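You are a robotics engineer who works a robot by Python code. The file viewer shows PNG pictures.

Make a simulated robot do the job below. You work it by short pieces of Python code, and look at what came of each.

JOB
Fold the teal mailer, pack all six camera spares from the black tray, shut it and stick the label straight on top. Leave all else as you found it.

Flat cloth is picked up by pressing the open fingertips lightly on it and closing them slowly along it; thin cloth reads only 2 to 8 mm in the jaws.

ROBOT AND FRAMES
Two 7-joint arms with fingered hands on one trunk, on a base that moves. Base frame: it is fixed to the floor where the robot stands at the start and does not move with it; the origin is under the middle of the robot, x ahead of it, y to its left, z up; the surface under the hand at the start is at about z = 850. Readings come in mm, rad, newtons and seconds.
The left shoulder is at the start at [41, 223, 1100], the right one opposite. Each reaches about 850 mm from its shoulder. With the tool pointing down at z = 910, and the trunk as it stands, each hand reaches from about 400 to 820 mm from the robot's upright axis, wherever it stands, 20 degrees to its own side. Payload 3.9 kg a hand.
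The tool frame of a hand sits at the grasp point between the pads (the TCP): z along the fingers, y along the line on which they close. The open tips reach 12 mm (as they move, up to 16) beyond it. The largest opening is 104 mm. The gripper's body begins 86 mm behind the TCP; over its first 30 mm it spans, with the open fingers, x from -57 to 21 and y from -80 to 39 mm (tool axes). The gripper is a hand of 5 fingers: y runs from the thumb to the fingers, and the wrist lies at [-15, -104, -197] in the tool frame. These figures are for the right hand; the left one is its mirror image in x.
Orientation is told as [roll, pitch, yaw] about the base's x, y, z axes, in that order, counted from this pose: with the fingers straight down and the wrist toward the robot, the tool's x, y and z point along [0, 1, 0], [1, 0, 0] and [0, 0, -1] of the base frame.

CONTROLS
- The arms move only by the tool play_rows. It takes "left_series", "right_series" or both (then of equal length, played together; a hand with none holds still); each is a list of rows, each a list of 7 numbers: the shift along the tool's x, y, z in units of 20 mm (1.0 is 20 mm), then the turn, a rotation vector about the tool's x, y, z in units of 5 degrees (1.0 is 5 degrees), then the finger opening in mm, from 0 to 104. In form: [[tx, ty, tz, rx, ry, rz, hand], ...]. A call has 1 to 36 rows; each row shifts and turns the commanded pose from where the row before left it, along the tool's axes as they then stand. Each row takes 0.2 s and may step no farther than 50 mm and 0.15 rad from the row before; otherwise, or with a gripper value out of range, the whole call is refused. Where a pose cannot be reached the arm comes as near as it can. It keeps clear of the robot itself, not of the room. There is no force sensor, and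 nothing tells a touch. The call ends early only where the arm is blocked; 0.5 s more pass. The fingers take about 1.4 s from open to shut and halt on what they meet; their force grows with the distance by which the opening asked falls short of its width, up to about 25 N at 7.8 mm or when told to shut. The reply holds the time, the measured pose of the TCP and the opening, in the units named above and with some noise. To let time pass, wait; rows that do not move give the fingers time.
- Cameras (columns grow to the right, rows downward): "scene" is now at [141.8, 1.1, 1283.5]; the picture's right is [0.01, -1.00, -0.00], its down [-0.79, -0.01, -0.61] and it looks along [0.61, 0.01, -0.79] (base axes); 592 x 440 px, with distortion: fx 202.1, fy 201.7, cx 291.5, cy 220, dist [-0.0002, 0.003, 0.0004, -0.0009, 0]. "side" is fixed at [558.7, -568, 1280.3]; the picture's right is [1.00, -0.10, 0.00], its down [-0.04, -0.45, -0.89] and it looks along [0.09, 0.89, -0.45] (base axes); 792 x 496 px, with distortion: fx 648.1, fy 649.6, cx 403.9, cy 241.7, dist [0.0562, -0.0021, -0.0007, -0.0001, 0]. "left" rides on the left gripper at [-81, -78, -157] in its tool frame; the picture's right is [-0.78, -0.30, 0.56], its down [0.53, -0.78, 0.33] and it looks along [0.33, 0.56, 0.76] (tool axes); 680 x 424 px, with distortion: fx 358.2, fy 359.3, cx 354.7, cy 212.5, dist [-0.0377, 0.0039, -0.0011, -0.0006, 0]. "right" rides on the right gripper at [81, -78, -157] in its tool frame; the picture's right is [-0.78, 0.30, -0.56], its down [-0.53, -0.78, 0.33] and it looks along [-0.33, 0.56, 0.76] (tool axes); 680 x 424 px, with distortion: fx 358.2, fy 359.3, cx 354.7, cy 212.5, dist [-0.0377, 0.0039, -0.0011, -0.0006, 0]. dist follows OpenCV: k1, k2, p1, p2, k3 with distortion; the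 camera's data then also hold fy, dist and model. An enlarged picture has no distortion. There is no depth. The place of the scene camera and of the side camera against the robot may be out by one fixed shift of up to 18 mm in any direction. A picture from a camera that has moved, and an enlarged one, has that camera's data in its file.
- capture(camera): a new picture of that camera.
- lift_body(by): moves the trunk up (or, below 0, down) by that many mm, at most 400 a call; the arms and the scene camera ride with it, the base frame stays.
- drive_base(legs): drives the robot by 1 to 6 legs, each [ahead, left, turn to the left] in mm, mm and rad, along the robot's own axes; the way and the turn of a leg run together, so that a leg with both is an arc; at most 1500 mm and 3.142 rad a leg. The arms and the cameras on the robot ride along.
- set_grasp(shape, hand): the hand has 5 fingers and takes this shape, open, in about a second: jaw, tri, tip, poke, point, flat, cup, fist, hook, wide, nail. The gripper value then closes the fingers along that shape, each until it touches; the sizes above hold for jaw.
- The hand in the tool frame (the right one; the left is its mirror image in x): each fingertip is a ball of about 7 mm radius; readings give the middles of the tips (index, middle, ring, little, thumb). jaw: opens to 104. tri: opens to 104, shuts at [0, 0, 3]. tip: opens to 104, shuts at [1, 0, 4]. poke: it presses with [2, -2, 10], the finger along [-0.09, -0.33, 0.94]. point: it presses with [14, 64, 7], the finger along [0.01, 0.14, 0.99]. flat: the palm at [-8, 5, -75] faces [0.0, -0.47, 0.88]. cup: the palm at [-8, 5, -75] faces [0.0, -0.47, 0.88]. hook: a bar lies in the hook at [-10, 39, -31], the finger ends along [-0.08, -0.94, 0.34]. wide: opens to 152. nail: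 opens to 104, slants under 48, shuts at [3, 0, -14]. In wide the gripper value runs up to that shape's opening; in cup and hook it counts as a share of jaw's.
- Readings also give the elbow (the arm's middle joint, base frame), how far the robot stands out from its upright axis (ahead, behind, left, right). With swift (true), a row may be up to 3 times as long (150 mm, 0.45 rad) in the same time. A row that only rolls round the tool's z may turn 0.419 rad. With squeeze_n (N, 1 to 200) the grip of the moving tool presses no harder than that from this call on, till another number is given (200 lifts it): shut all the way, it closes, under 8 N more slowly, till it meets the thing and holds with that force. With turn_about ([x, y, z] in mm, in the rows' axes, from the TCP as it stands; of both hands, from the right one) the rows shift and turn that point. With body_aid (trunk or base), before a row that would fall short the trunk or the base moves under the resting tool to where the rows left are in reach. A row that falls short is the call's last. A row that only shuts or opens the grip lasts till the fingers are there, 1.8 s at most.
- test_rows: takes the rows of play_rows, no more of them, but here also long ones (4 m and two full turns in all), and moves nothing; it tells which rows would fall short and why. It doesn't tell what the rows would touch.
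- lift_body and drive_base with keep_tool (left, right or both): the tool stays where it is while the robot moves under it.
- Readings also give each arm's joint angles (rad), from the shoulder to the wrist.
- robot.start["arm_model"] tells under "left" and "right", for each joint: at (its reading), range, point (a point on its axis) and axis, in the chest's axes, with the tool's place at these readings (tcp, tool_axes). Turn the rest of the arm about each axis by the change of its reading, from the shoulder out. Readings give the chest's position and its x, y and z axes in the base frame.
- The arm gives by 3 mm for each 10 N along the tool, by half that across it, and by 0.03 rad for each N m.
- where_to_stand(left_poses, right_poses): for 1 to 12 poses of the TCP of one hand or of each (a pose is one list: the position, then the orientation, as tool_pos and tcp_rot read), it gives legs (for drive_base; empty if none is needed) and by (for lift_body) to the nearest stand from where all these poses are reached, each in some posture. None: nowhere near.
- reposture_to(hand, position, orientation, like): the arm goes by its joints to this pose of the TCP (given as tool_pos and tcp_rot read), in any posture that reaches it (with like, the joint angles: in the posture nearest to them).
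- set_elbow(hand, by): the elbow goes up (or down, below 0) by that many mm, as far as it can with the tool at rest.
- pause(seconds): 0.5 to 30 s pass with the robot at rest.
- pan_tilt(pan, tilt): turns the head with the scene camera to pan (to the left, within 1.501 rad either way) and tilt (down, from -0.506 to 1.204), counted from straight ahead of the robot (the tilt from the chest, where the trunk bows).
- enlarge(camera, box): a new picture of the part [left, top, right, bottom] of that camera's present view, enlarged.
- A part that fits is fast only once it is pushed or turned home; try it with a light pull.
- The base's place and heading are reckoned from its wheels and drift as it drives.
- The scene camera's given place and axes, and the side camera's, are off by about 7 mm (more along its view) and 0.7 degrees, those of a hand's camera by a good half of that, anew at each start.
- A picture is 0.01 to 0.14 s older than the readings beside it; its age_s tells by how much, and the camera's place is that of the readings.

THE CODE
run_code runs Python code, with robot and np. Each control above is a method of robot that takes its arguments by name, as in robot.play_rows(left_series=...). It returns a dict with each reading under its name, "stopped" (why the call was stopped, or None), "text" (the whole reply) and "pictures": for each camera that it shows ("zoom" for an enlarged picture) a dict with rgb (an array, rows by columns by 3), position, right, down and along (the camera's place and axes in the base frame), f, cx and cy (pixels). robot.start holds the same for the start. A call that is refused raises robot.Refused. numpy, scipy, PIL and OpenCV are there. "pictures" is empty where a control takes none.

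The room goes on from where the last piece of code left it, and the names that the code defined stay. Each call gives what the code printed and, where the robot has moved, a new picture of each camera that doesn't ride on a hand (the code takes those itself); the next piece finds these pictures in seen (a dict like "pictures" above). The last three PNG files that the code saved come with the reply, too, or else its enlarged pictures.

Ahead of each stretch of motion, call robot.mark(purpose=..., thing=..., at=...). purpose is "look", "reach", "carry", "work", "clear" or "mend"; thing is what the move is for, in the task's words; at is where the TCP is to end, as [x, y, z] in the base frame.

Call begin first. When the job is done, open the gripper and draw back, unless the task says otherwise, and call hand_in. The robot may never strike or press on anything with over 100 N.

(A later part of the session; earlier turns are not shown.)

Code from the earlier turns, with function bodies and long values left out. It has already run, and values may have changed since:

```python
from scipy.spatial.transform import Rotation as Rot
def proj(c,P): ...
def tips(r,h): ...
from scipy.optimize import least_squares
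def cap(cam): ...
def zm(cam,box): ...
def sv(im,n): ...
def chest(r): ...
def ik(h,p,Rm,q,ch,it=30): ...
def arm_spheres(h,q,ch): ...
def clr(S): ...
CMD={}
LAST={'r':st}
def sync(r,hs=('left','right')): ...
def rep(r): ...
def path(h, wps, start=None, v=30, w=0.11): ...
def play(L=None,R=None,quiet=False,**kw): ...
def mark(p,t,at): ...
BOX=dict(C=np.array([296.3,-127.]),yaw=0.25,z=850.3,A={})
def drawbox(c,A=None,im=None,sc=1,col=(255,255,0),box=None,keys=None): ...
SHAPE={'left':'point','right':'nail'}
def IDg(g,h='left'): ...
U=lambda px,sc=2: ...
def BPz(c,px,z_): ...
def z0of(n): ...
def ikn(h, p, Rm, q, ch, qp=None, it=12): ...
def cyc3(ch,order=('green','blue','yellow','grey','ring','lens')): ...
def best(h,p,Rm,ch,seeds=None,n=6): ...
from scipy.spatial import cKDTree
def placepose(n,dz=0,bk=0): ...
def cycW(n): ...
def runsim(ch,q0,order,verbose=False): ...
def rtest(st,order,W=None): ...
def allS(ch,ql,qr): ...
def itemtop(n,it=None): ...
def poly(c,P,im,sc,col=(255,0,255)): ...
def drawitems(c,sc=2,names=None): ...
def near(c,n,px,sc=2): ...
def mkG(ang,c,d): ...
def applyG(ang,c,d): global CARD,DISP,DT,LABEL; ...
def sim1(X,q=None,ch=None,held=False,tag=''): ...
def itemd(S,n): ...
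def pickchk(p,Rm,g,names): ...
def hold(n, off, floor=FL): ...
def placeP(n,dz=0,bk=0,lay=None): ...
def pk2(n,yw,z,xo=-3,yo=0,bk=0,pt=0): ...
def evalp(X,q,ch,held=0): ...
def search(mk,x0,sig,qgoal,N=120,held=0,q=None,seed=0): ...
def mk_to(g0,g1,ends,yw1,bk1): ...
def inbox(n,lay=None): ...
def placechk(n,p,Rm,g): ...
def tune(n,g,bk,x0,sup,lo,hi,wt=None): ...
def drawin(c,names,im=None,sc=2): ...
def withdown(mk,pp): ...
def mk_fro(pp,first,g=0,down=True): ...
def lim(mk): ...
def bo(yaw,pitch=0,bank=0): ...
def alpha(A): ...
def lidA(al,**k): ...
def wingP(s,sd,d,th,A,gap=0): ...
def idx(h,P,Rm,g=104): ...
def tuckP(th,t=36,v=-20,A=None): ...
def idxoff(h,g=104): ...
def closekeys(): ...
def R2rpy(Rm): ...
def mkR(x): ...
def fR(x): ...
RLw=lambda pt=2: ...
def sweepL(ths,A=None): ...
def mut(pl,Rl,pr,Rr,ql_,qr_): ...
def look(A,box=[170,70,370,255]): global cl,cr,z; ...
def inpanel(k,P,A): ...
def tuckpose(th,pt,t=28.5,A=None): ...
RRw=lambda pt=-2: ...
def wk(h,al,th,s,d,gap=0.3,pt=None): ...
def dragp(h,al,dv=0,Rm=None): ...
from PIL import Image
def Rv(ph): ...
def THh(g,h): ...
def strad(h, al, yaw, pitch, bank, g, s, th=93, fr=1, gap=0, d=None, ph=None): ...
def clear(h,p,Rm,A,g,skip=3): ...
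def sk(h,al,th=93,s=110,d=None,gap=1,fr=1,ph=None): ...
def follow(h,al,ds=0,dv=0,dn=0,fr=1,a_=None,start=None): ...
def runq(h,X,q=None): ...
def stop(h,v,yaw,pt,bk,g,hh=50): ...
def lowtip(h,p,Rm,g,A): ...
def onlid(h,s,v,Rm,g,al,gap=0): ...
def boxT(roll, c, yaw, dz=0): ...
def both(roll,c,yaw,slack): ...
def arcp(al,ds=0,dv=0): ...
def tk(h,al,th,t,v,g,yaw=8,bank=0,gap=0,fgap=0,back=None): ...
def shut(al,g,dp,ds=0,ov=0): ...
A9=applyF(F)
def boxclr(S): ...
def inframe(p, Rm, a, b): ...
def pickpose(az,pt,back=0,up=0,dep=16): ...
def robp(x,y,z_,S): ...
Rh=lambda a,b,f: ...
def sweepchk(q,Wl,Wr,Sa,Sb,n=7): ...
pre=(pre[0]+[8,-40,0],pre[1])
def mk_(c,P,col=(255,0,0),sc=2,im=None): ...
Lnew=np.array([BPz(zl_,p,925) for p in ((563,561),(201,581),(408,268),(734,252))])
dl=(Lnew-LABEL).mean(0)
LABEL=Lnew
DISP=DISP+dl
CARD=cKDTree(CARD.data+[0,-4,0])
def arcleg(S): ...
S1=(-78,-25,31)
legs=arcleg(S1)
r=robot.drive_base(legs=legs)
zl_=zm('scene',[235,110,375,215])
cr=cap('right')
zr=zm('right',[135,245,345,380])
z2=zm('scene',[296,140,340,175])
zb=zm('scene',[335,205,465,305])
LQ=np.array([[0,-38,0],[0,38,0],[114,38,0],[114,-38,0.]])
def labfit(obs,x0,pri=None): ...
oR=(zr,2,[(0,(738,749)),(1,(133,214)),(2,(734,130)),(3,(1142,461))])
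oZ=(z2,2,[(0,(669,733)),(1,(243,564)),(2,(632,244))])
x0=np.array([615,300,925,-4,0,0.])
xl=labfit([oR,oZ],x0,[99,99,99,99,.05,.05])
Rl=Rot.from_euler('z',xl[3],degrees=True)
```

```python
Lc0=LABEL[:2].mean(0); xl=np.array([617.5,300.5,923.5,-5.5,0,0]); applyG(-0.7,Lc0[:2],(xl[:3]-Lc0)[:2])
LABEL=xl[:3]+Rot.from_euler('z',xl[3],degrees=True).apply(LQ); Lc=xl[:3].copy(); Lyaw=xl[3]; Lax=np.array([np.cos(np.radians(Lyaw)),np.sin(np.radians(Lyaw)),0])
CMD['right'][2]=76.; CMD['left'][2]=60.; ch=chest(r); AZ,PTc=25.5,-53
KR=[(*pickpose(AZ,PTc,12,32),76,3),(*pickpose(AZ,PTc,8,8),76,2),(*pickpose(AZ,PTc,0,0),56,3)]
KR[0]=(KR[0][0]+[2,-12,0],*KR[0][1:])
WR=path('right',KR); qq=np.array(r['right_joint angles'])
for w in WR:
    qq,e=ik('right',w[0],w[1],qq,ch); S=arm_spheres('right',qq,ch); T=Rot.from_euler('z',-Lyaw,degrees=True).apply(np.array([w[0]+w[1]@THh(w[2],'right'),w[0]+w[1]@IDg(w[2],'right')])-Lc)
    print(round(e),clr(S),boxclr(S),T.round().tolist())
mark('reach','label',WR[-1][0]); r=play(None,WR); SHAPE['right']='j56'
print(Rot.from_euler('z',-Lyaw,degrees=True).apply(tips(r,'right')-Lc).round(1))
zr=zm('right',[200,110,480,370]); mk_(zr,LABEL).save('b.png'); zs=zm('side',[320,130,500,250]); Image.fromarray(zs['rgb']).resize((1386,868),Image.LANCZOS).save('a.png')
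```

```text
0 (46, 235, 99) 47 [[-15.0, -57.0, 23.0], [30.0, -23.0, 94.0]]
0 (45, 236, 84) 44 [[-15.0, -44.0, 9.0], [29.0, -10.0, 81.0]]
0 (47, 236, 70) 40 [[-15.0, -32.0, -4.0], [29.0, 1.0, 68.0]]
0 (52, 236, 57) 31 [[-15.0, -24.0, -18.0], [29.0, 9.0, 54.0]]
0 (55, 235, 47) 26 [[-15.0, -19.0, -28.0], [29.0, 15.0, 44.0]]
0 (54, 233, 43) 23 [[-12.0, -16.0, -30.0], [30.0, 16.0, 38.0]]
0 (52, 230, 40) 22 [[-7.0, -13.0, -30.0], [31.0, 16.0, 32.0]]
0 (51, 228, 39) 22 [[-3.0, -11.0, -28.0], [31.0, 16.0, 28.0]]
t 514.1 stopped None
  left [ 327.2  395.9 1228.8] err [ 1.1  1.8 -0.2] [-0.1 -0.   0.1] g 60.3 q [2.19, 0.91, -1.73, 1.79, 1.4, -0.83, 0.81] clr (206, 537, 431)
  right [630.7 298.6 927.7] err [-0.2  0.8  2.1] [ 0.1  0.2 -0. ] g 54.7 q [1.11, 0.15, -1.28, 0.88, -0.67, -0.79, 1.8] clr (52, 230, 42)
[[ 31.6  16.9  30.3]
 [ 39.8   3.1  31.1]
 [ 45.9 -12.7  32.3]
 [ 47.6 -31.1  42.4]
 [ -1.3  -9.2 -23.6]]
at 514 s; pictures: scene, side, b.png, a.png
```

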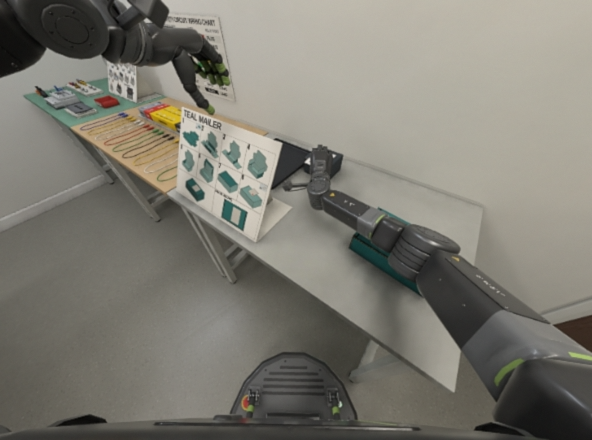

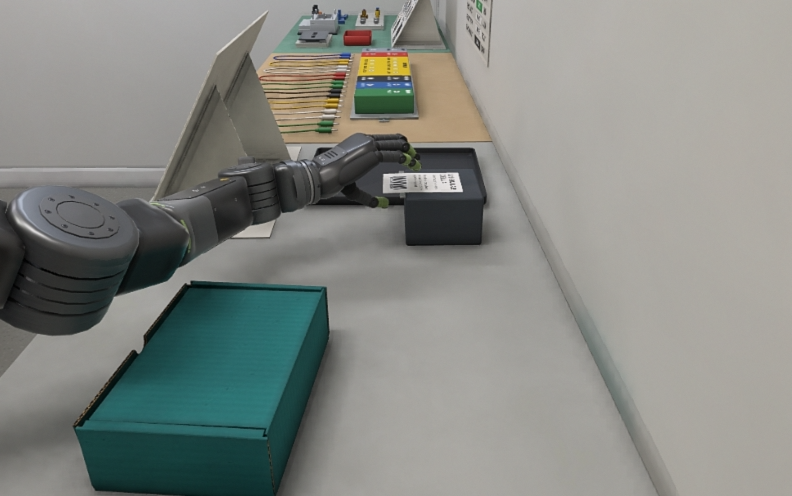

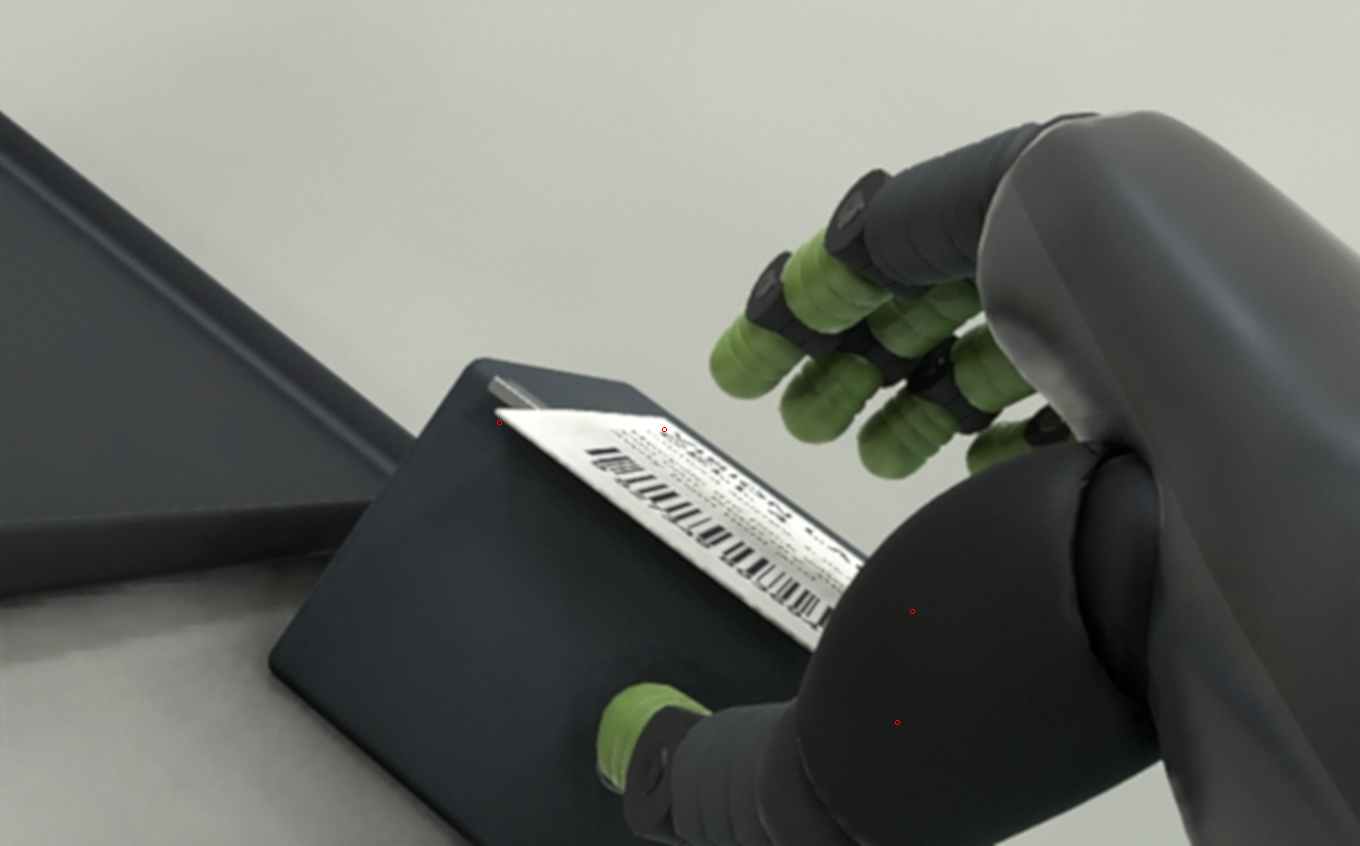

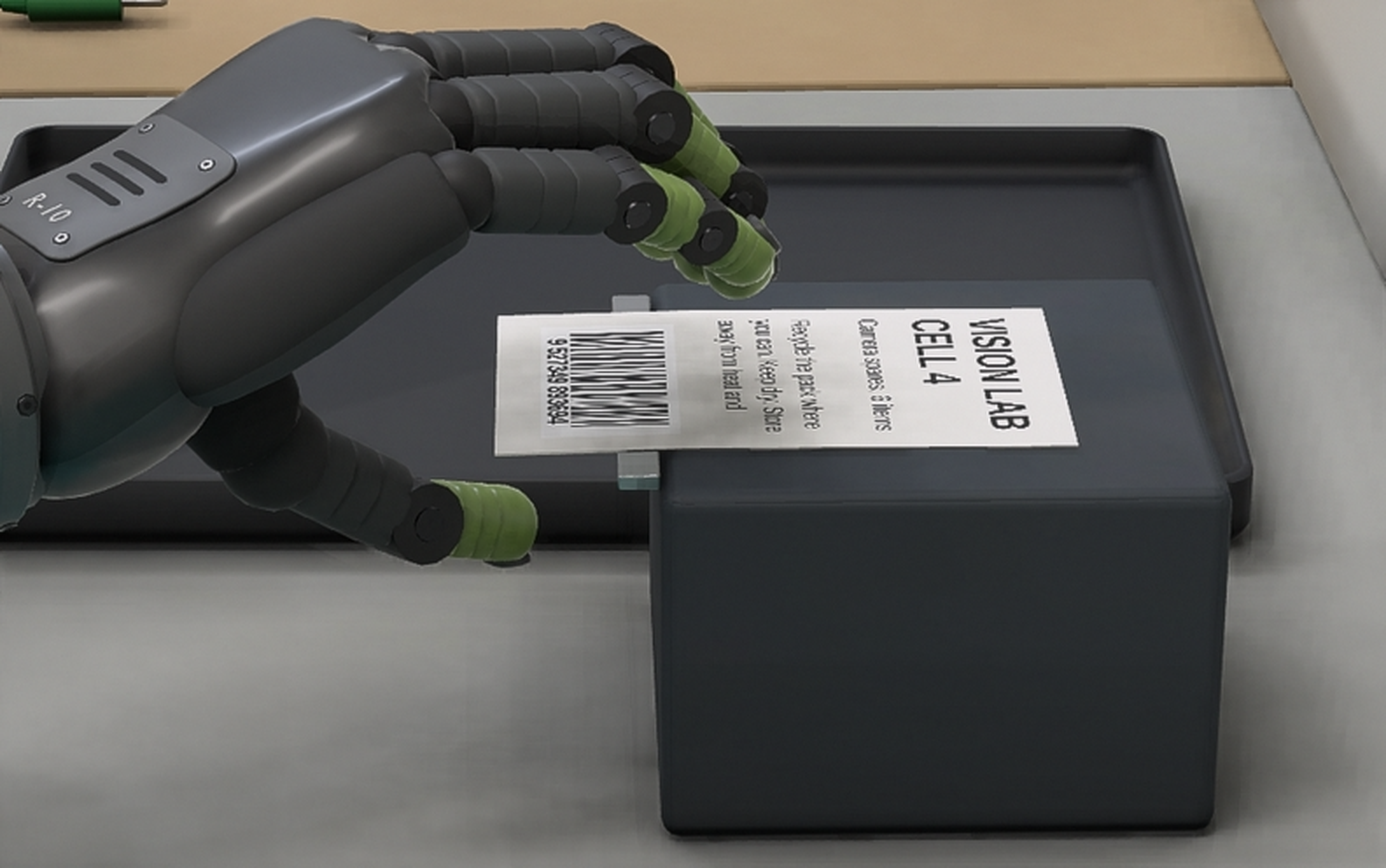

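```python
mark('reach','label',CMD['right'][0]); r=play(None,[[CMD['right'][0],CMD['right'][1],14.],[CMD['right'][0],CMD['right'][1],0.]],squeeze_n=8); SHAPE['right']='j0'
print(r['right_fingertips']); print(Rot.from_euler('z',-Lyaw,degrees=True).apply(tips(r,'right')-Lc).round(1))
zr=zm('right',[200,110,480,370]); mk_(zr,LABEL).save('b.png'); zs=zm('side',[320,130,500,250]); Image.fromarray(zs['rgb']).resize((1386,868),Image.LANCZOS).save('a.png')
```

```text
t 516.6 stopped None
  left [ 327.1  395.8 1228.8] err [ 1.   1.7 -0.2] [0.  0.  0.1] g 60.3 q [2.18, 0.9, -1.73, 1.79, 1.4, -0.83, 0.81] clr (206, 537, 430)
  right [630.1 298.6 928.4] err [-0.8  0.8  2.8] [ 0.2 -0.2 -0.2] g 4.1 q [1.11, 0.15, -1.28, 0.87, -0.68, -0.79, 1.81] clr (51, 230, 43)
[[5.5, 8.0, 4.6], [-11.0, 7.6, 2.9], [-28.1, 3.8, 0.0], [-44.2, 5.1, -11.7], [0.1, -7.6, 1.8]]
[[ 17.2   8.4   8.6]
 [ 24.3  -6.6   9.2]
 [ 29.1 -23.6   7.9]
 [ 30.  -41.9  15.9]
 [ 10.   -2.2  -2.3]]
at 517 s; pictures: scene, side, b.png, a.png
```

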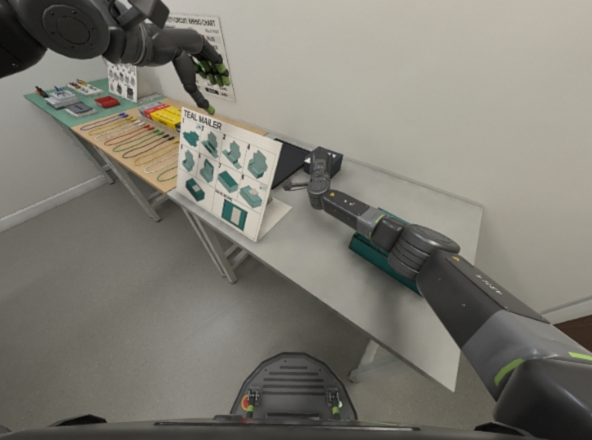

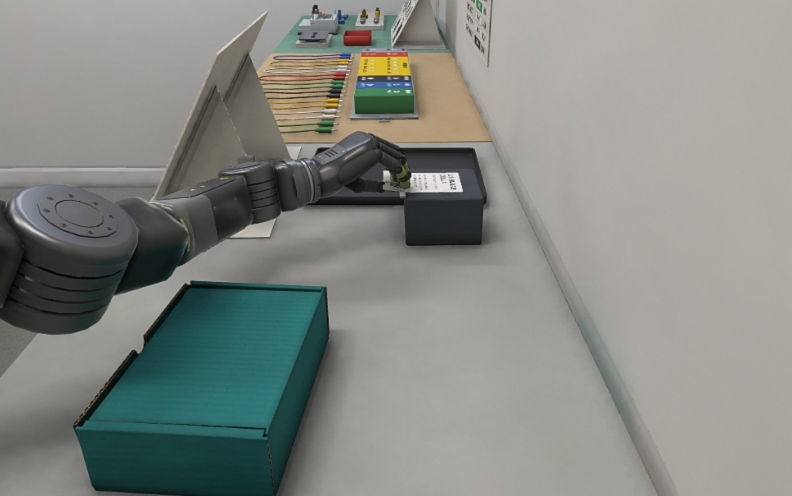

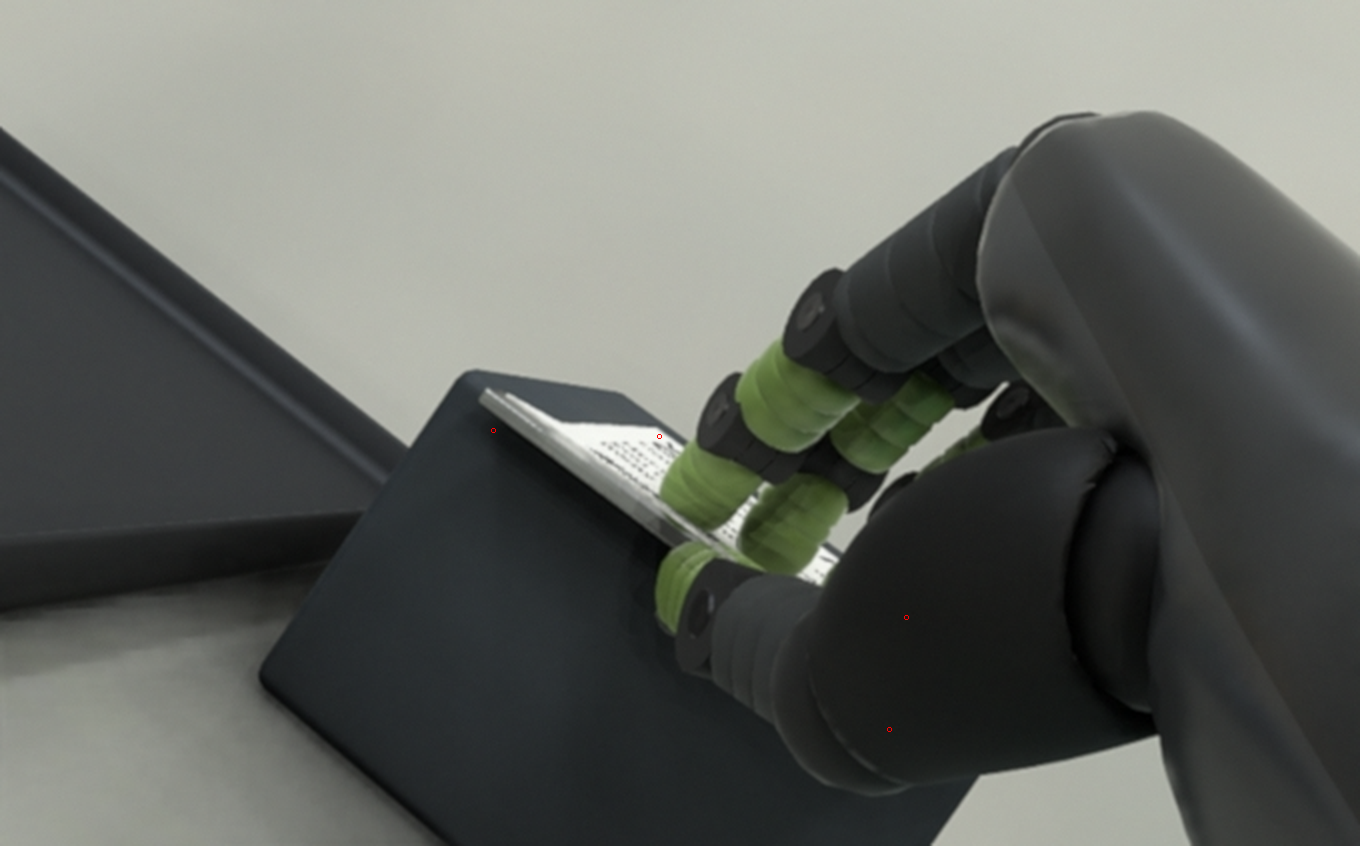

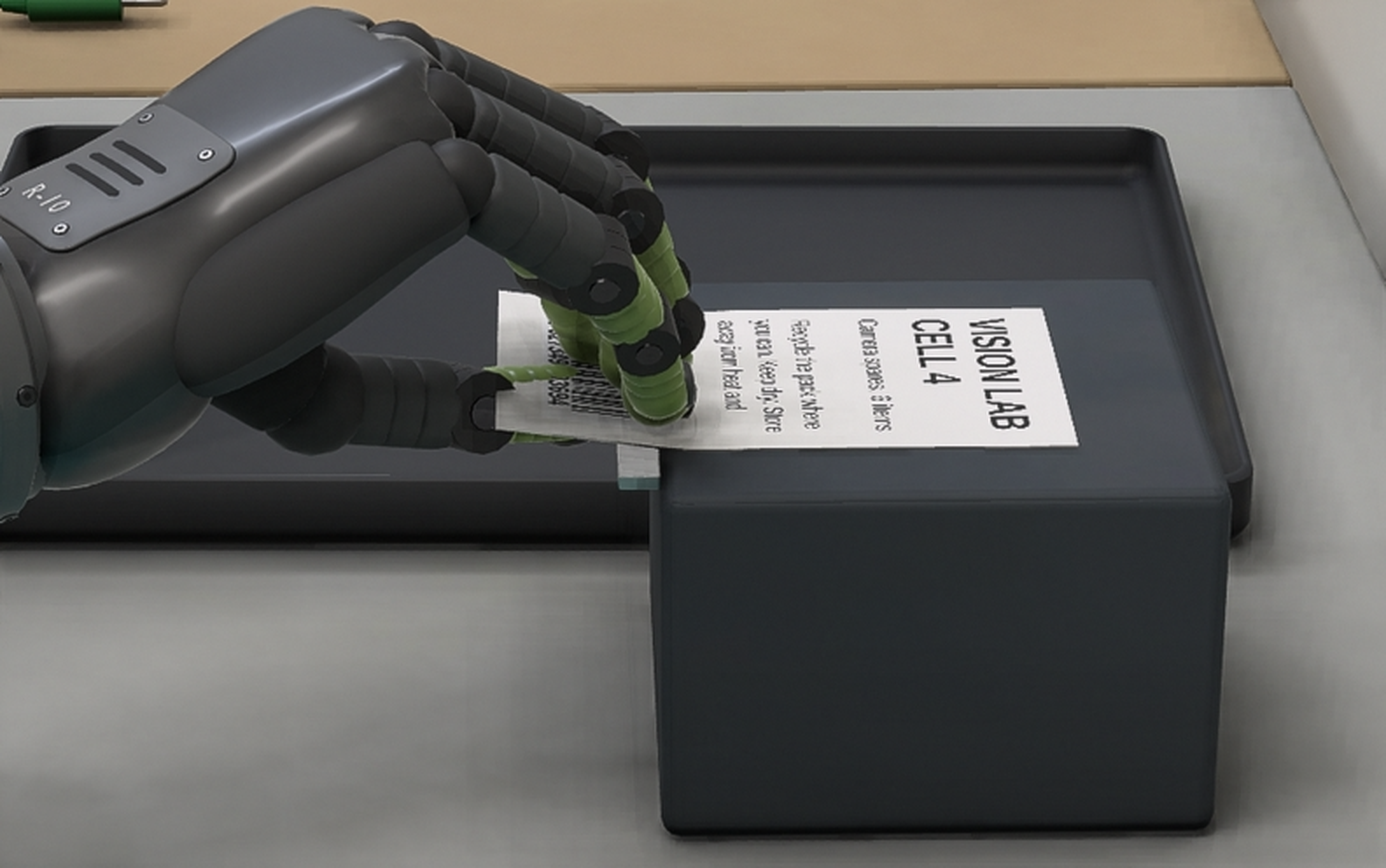

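```python
p0,R0_,_=CMD['right']; lat=np.array([-Lax[1],Lax[0],0])
PK=[(p0+Lax*0.8+[0,0,8],None,0,1.5),(p0+Lax*5+[0,0,22],None,0,1.5),(p0+Lax*11+[0,0,42],None,0,2)]
WR=path('right',PK); WR2=path('right',[(p0+Lax*18+[0,0,66],None,0,2),(p0+Lax*20-lat*12+[0,0,95],None,0,2),(p0+Lax*5-lat*45+[0,0,120],None,0,2)],start=WR[-1]); qq=np.array(r['right_joint angles'])
for w in WR+WR2: qq,e=ik('right',w[0],w[1],qq,ch); S=arm_spheres('right',qq,ch); print(clr(S)[0],end=' ')
mark('work','peel the label off its dispenser',WR[-1][0]); r=play(None,WR)
print(r['right_fingertips'])
zr=zm('right',[200,150,480,410]); mk_(zr,LABEL).save('b.png'); zs=zm('side',[320,110,520,250]); Image.fromarray(zs['rgb']).resize((1386,868),Image.LANCZOS).save('a.png')
```

```text
52 51 52 55 56 54 50 44 39 32 34 t 518.6 stopped None
  left [ 327.2  396.  1228.8] err [ 1.1  1.9 -0.2] [-0.1 -0.   0.1] g 60.3 q [2.19, 0.91, -1.73, 1.79, 1.4, -0.83, 0.81] clr (205, 535, 431)
  right [642.6 297.7 968.5] err [0.7 1.  0.9] [ 0.   0.1 -0.1] g 1.8 q [1.18, 0.18, -1.27, 0.93, -0.56, -0.79, 1.7] clr (54, 217, 84)
[[6.1, 3.8, 2.5], [-10.5, 5.7, 3.1], [-27.3, 2.6, -1.5], [-41.7, 4.1, -11.7], [0.1, -7.5, 2.1]]
at 519 s; pictures: scene, side, b.png, a.png
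```

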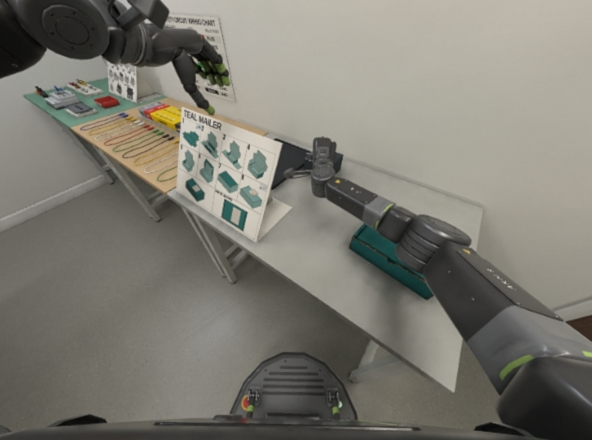

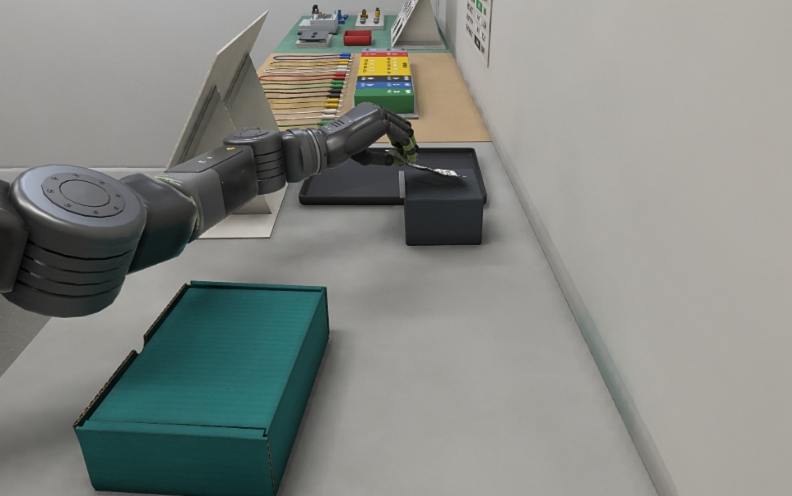

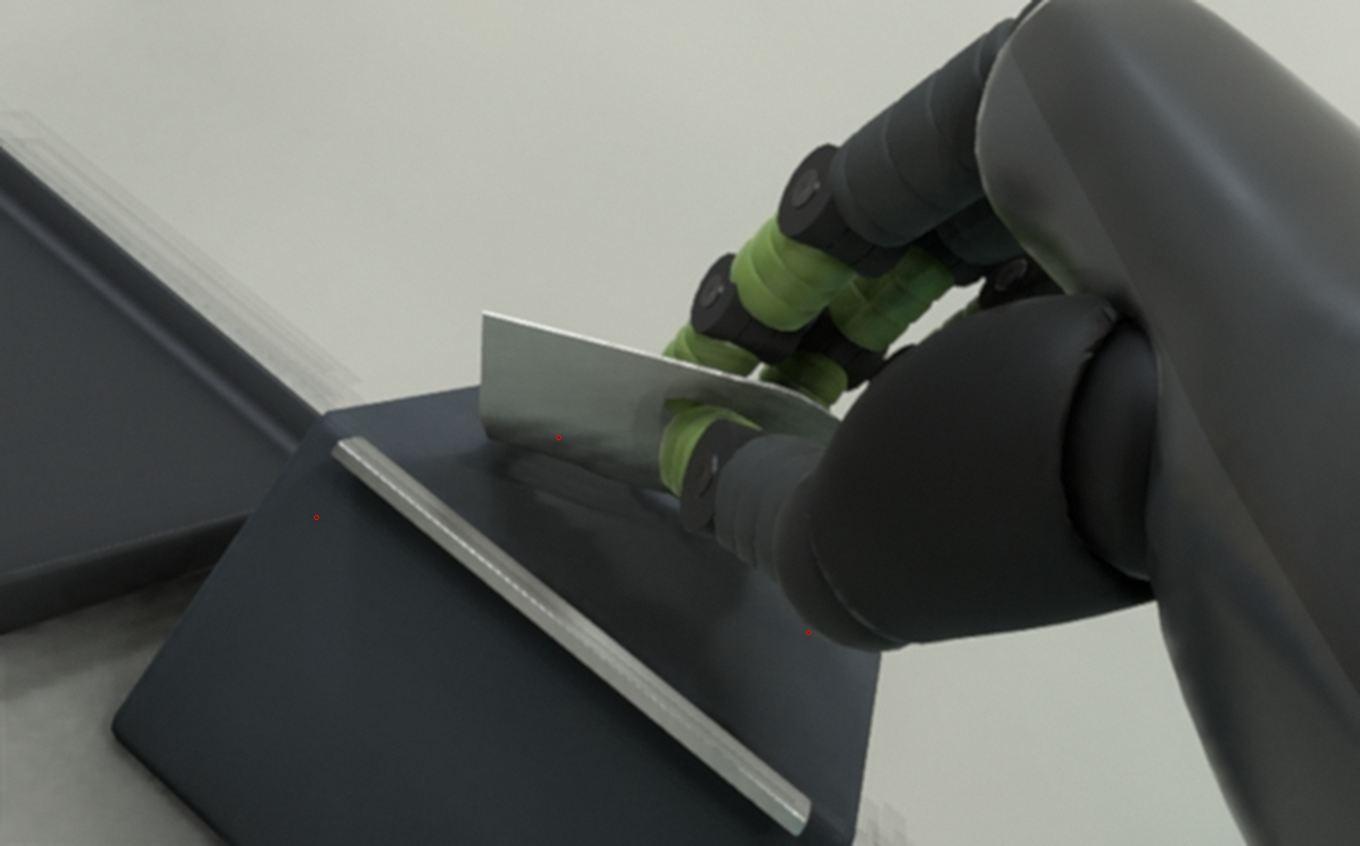

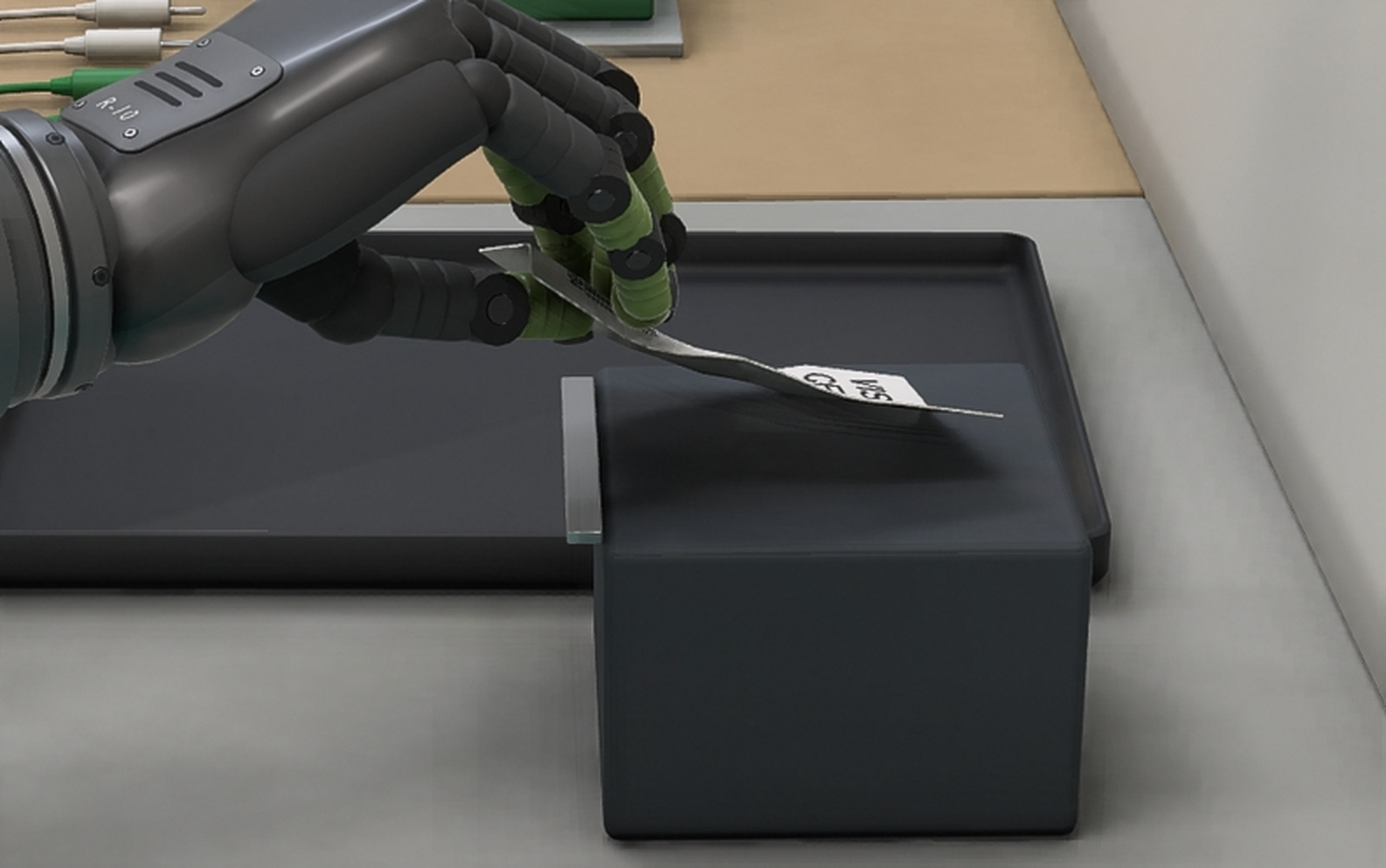

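```python
WR2=path('right',[(p0+Lax*17+[0,0,64],None,0,1.5),(p0+Lax*16-lat*14+[0,0,88],None,0,2),(p0+Lax*2-lat*45+[0,0,108],None,0,2.5)])
mark('carry','label',WR2[-1][0]); r=play(None,WR2)
print(r['right_fingertips'])
zr=zm('right',[200,170,480,420]); mk_(zr,LABEL).save('b.png'); zs=zm('side',[320,80,520,220]); Image.fromarray(zs['rgb']).resize((1386,868),Image.LANCZOS).save('a.png')
```

```text
t 520.4 stopped None
  left [ 327.5  395.8 1228.8] err [ 1.4  1.7 -0.2] [0.  0.  0.1] g 60.3 q [2.19, 0.91, -1.73, 1.79, 1.4, -0.83, 0.81] clr (205, 535, 431)
  right [ 629.1  254.7 1033.5] err [ 0.5  1.9 -0.1] [ 0.   0.1 -0.1] g 1.8 q [1.22, 0.38, -1.24, 1.3, -0.35, -0.93, 1.5] clr (35, 228, 138)
[[5.0, 4.1, 2.9], [-10.2, 4.7, 2.3], [-27.3, 2.6, -1.5], [-42.5, 2.7, -12.3], [0.1, -7.5, 2.1]]
at 520 s; pictures: scene, side, b.png, a.png
```

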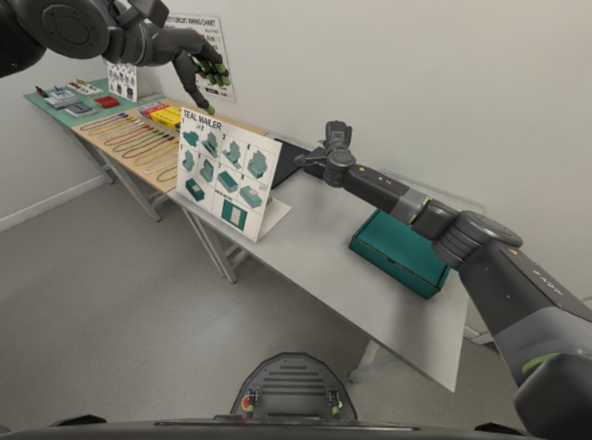

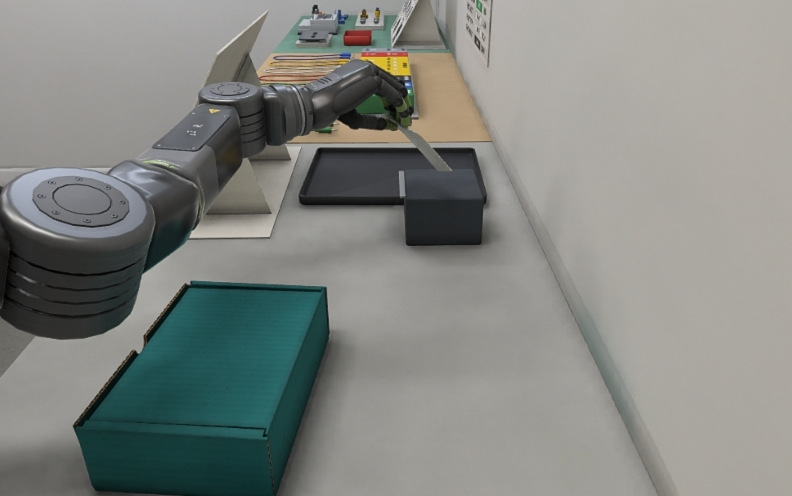

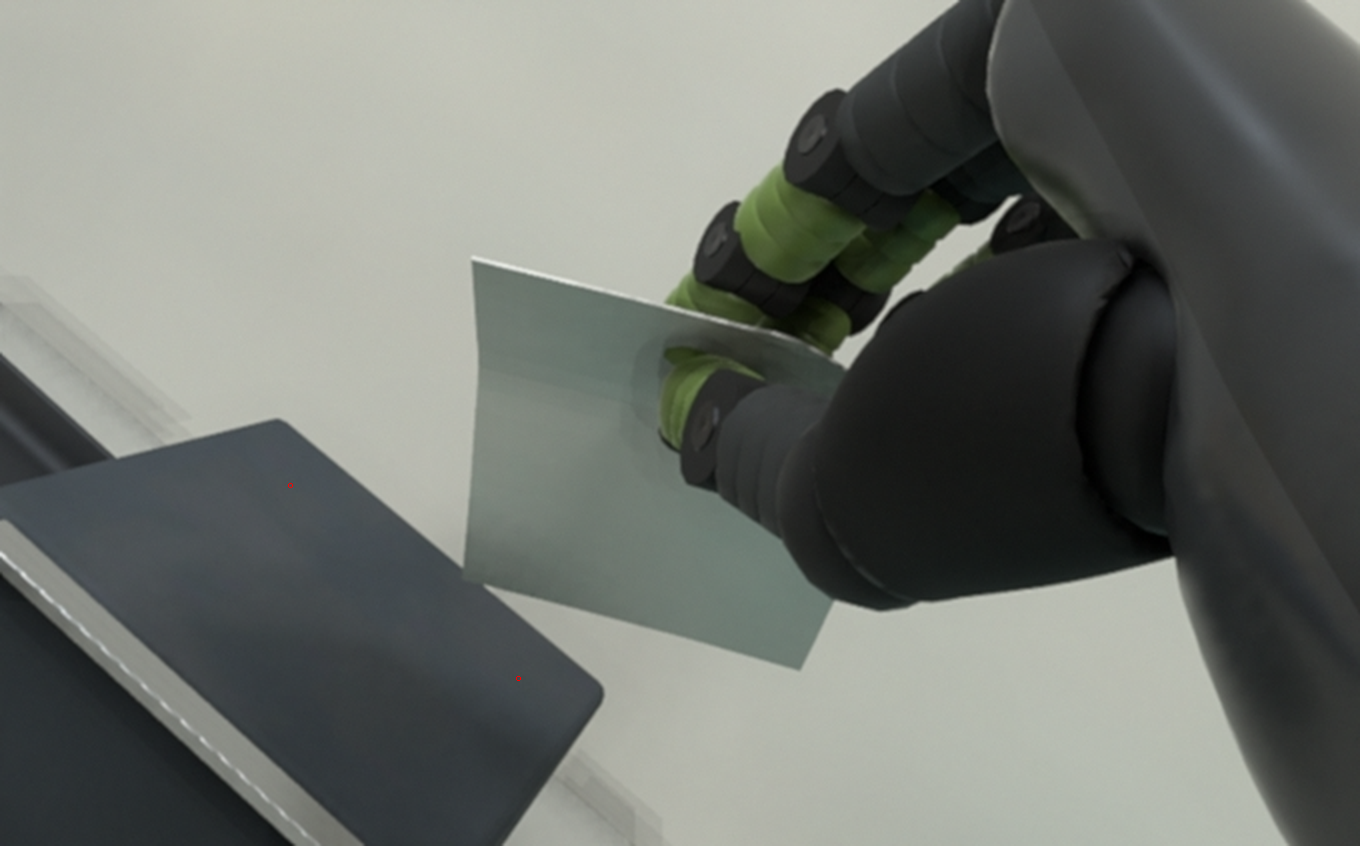

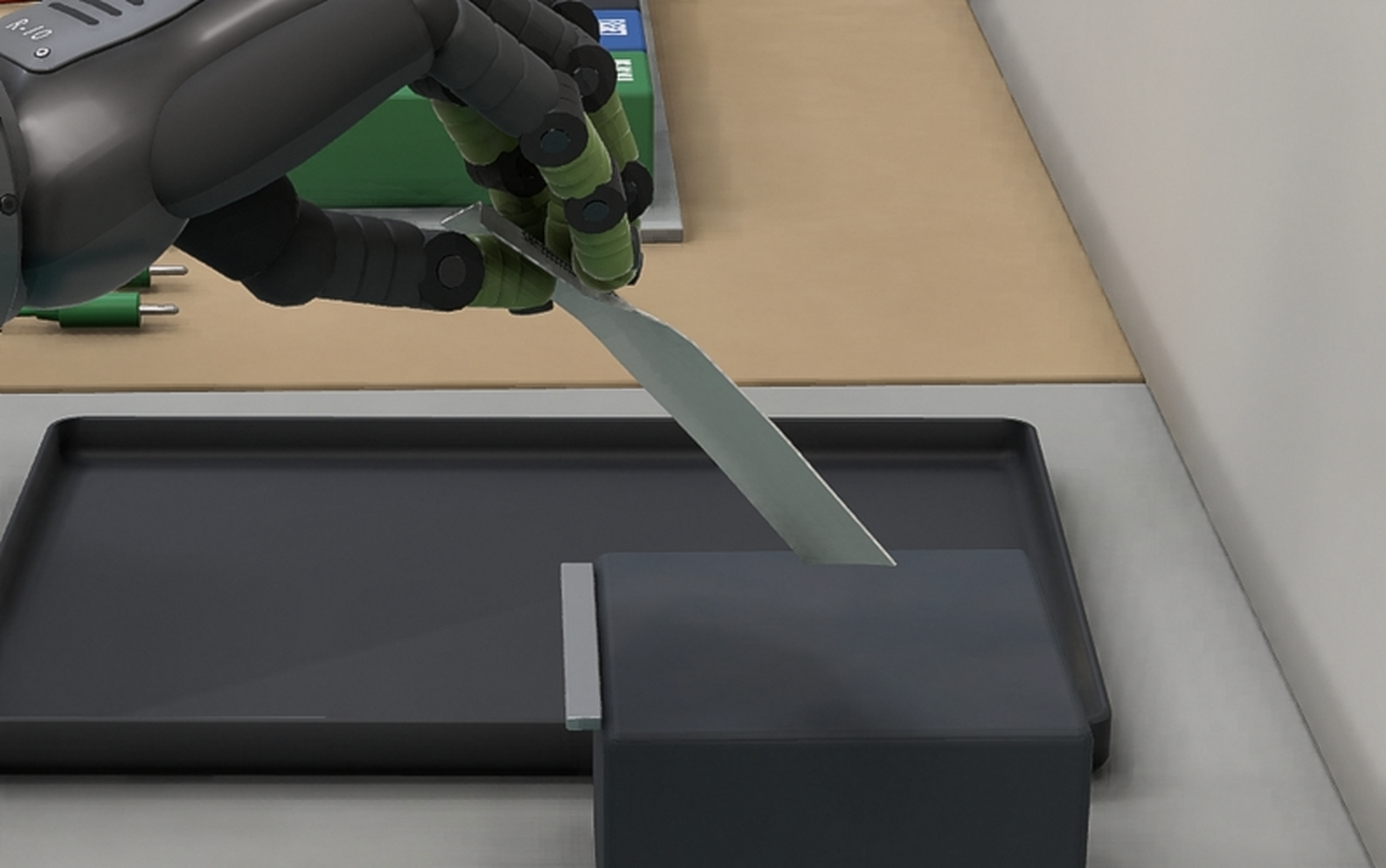

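```python
import inspect
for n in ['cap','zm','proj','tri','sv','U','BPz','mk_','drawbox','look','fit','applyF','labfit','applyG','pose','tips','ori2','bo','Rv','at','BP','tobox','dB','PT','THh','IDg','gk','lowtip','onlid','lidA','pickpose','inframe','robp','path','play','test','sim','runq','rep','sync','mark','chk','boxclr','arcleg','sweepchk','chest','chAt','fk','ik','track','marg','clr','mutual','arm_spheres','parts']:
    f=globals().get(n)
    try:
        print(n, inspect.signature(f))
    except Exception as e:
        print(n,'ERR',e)
r=LAST['r']
print(r['text'])
print(CMD, SHAPE, BOX, A9)
```

```text
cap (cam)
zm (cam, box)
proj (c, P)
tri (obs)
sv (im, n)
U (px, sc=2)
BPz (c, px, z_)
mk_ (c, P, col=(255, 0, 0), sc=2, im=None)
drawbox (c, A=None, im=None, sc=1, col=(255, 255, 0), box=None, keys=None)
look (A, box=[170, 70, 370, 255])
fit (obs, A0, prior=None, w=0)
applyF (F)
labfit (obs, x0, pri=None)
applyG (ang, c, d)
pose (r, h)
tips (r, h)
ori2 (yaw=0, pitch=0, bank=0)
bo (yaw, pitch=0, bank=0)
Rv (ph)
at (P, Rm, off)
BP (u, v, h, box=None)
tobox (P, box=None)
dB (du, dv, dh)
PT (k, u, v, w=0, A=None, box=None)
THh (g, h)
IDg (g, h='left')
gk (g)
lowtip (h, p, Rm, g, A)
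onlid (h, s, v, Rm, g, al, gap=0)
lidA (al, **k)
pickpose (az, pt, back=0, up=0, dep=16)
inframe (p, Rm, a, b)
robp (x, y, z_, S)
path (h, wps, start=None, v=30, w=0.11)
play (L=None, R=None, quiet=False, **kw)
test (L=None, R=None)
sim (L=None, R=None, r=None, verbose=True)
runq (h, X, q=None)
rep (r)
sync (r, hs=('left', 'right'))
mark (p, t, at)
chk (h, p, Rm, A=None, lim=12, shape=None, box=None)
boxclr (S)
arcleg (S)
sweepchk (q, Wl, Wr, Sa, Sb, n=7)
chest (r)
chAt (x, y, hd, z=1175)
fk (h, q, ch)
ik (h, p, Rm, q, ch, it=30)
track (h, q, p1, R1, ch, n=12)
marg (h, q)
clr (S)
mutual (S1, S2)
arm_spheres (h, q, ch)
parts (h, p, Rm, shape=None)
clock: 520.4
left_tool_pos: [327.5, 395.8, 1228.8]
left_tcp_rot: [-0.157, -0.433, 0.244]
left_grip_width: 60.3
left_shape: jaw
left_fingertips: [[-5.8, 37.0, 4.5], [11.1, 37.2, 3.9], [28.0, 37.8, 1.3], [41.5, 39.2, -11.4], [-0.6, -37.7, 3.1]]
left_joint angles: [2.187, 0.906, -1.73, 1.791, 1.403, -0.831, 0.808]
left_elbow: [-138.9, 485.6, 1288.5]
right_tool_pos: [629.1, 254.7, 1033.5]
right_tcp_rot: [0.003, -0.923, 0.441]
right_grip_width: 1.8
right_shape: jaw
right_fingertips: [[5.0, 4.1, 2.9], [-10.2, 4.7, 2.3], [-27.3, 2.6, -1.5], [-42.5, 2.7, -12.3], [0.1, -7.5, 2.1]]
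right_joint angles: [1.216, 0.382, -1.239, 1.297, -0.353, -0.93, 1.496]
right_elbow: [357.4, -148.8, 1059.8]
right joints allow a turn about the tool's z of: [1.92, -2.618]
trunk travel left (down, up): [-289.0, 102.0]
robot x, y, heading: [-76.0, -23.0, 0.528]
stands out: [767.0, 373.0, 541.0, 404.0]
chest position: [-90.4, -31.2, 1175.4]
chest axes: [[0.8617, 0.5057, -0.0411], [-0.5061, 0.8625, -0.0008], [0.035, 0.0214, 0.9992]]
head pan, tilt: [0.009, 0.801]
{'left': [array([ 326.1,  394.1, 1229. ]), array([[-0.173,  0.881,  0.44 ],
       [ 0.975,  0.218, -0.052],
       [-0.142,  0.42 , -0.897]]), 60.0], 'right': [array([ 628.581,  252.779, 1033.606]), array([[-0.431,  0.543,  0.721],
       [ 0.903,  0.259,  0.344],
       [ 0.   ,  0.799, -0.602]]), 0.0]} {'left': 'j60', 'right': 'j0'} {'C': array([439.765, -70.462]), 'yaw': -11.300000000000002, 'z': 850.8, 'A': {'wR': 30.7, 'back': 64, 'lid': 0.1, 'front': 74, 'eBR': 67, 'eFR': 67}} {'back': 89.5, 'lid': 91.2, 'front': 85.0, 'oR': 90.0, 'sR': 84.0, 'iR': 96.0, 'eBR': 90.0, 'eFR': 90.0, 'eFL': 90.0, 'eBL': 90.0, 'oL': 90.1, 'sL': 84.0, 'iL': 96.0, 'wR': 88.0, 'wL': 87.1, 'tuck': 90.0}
at 520 s; pictures: none, as the robot has not moved
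```

```python
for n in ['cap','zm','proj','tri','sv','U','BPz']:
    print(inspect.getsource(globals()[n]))
cs=cap('scene'); cd=cap('side'); cr=cap('right'); cl=cap('left')
sv(Image.fromarray(cs['rgb']).resize((1184,880),Image.LANCZOS),'a.png'); sv(Image.fromarray(cd['rgb']).resize((1584,992),Image.LANCZOS),'b.png'); sv(Image.fromarray(cr['rgb']).resize((1360,848),Image.LANCZOS),'c.png')
```

```text
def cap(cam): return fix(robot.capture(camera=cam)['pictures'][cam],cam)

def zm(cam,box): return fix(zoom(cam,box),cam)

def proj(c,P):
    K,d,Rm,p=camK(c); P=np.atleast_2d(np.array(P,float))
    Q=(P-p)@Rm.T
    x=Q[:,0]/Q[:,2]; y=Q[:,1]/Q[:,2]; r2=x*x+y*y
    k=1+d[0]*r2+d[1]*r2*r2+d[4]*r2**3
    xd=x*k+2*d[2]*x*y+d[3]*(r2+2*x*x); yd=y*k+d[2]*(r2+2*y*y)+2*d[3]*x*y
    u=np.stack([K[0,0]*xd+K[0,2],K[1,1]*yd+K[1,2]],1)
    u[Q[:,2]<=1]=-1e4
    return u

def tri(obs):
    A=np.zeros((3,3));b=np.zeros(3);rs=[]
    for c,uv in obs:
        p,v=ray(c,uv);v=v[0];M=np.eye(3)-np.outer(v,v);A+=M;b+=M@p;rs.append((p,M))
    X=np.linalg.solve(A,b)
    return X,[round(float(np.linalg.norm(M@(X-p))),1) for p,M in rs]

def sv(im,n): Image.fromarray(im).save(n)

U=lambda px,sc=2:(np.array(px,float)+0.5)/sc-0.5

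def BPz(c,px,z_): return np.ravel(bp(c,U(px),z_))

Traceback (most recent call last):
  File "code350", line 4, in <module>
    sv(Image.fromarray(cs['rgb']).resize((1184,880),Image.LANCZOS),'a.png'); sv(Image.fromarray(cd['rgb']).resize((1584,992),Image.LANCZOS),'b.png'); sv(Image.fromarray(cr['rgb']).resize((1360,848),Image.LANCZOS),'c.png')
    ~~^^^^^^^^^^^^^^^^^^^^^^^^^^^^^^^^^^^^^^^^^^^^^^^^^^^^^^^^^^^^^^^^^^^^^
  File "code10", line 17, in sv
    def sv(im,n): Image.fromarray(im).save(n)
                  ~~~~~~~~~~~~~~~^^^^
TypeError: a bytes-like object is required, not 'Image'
at 520 s; pictures: none, as the robot has not moved
```

```python
def big(c,sc=2): return Image.fromarray(c['rgb']).resize((int(c['rgb'].shape[1]*sc),int(c['rgb'].shape[0]*sc)),Image.LANCZOS)
big(cs).save('a.png'); big(cd).save('b.png'); big(cr).save('c.png')
```

```text
at 520 s; pictures: a.png, b.png, c.png
```

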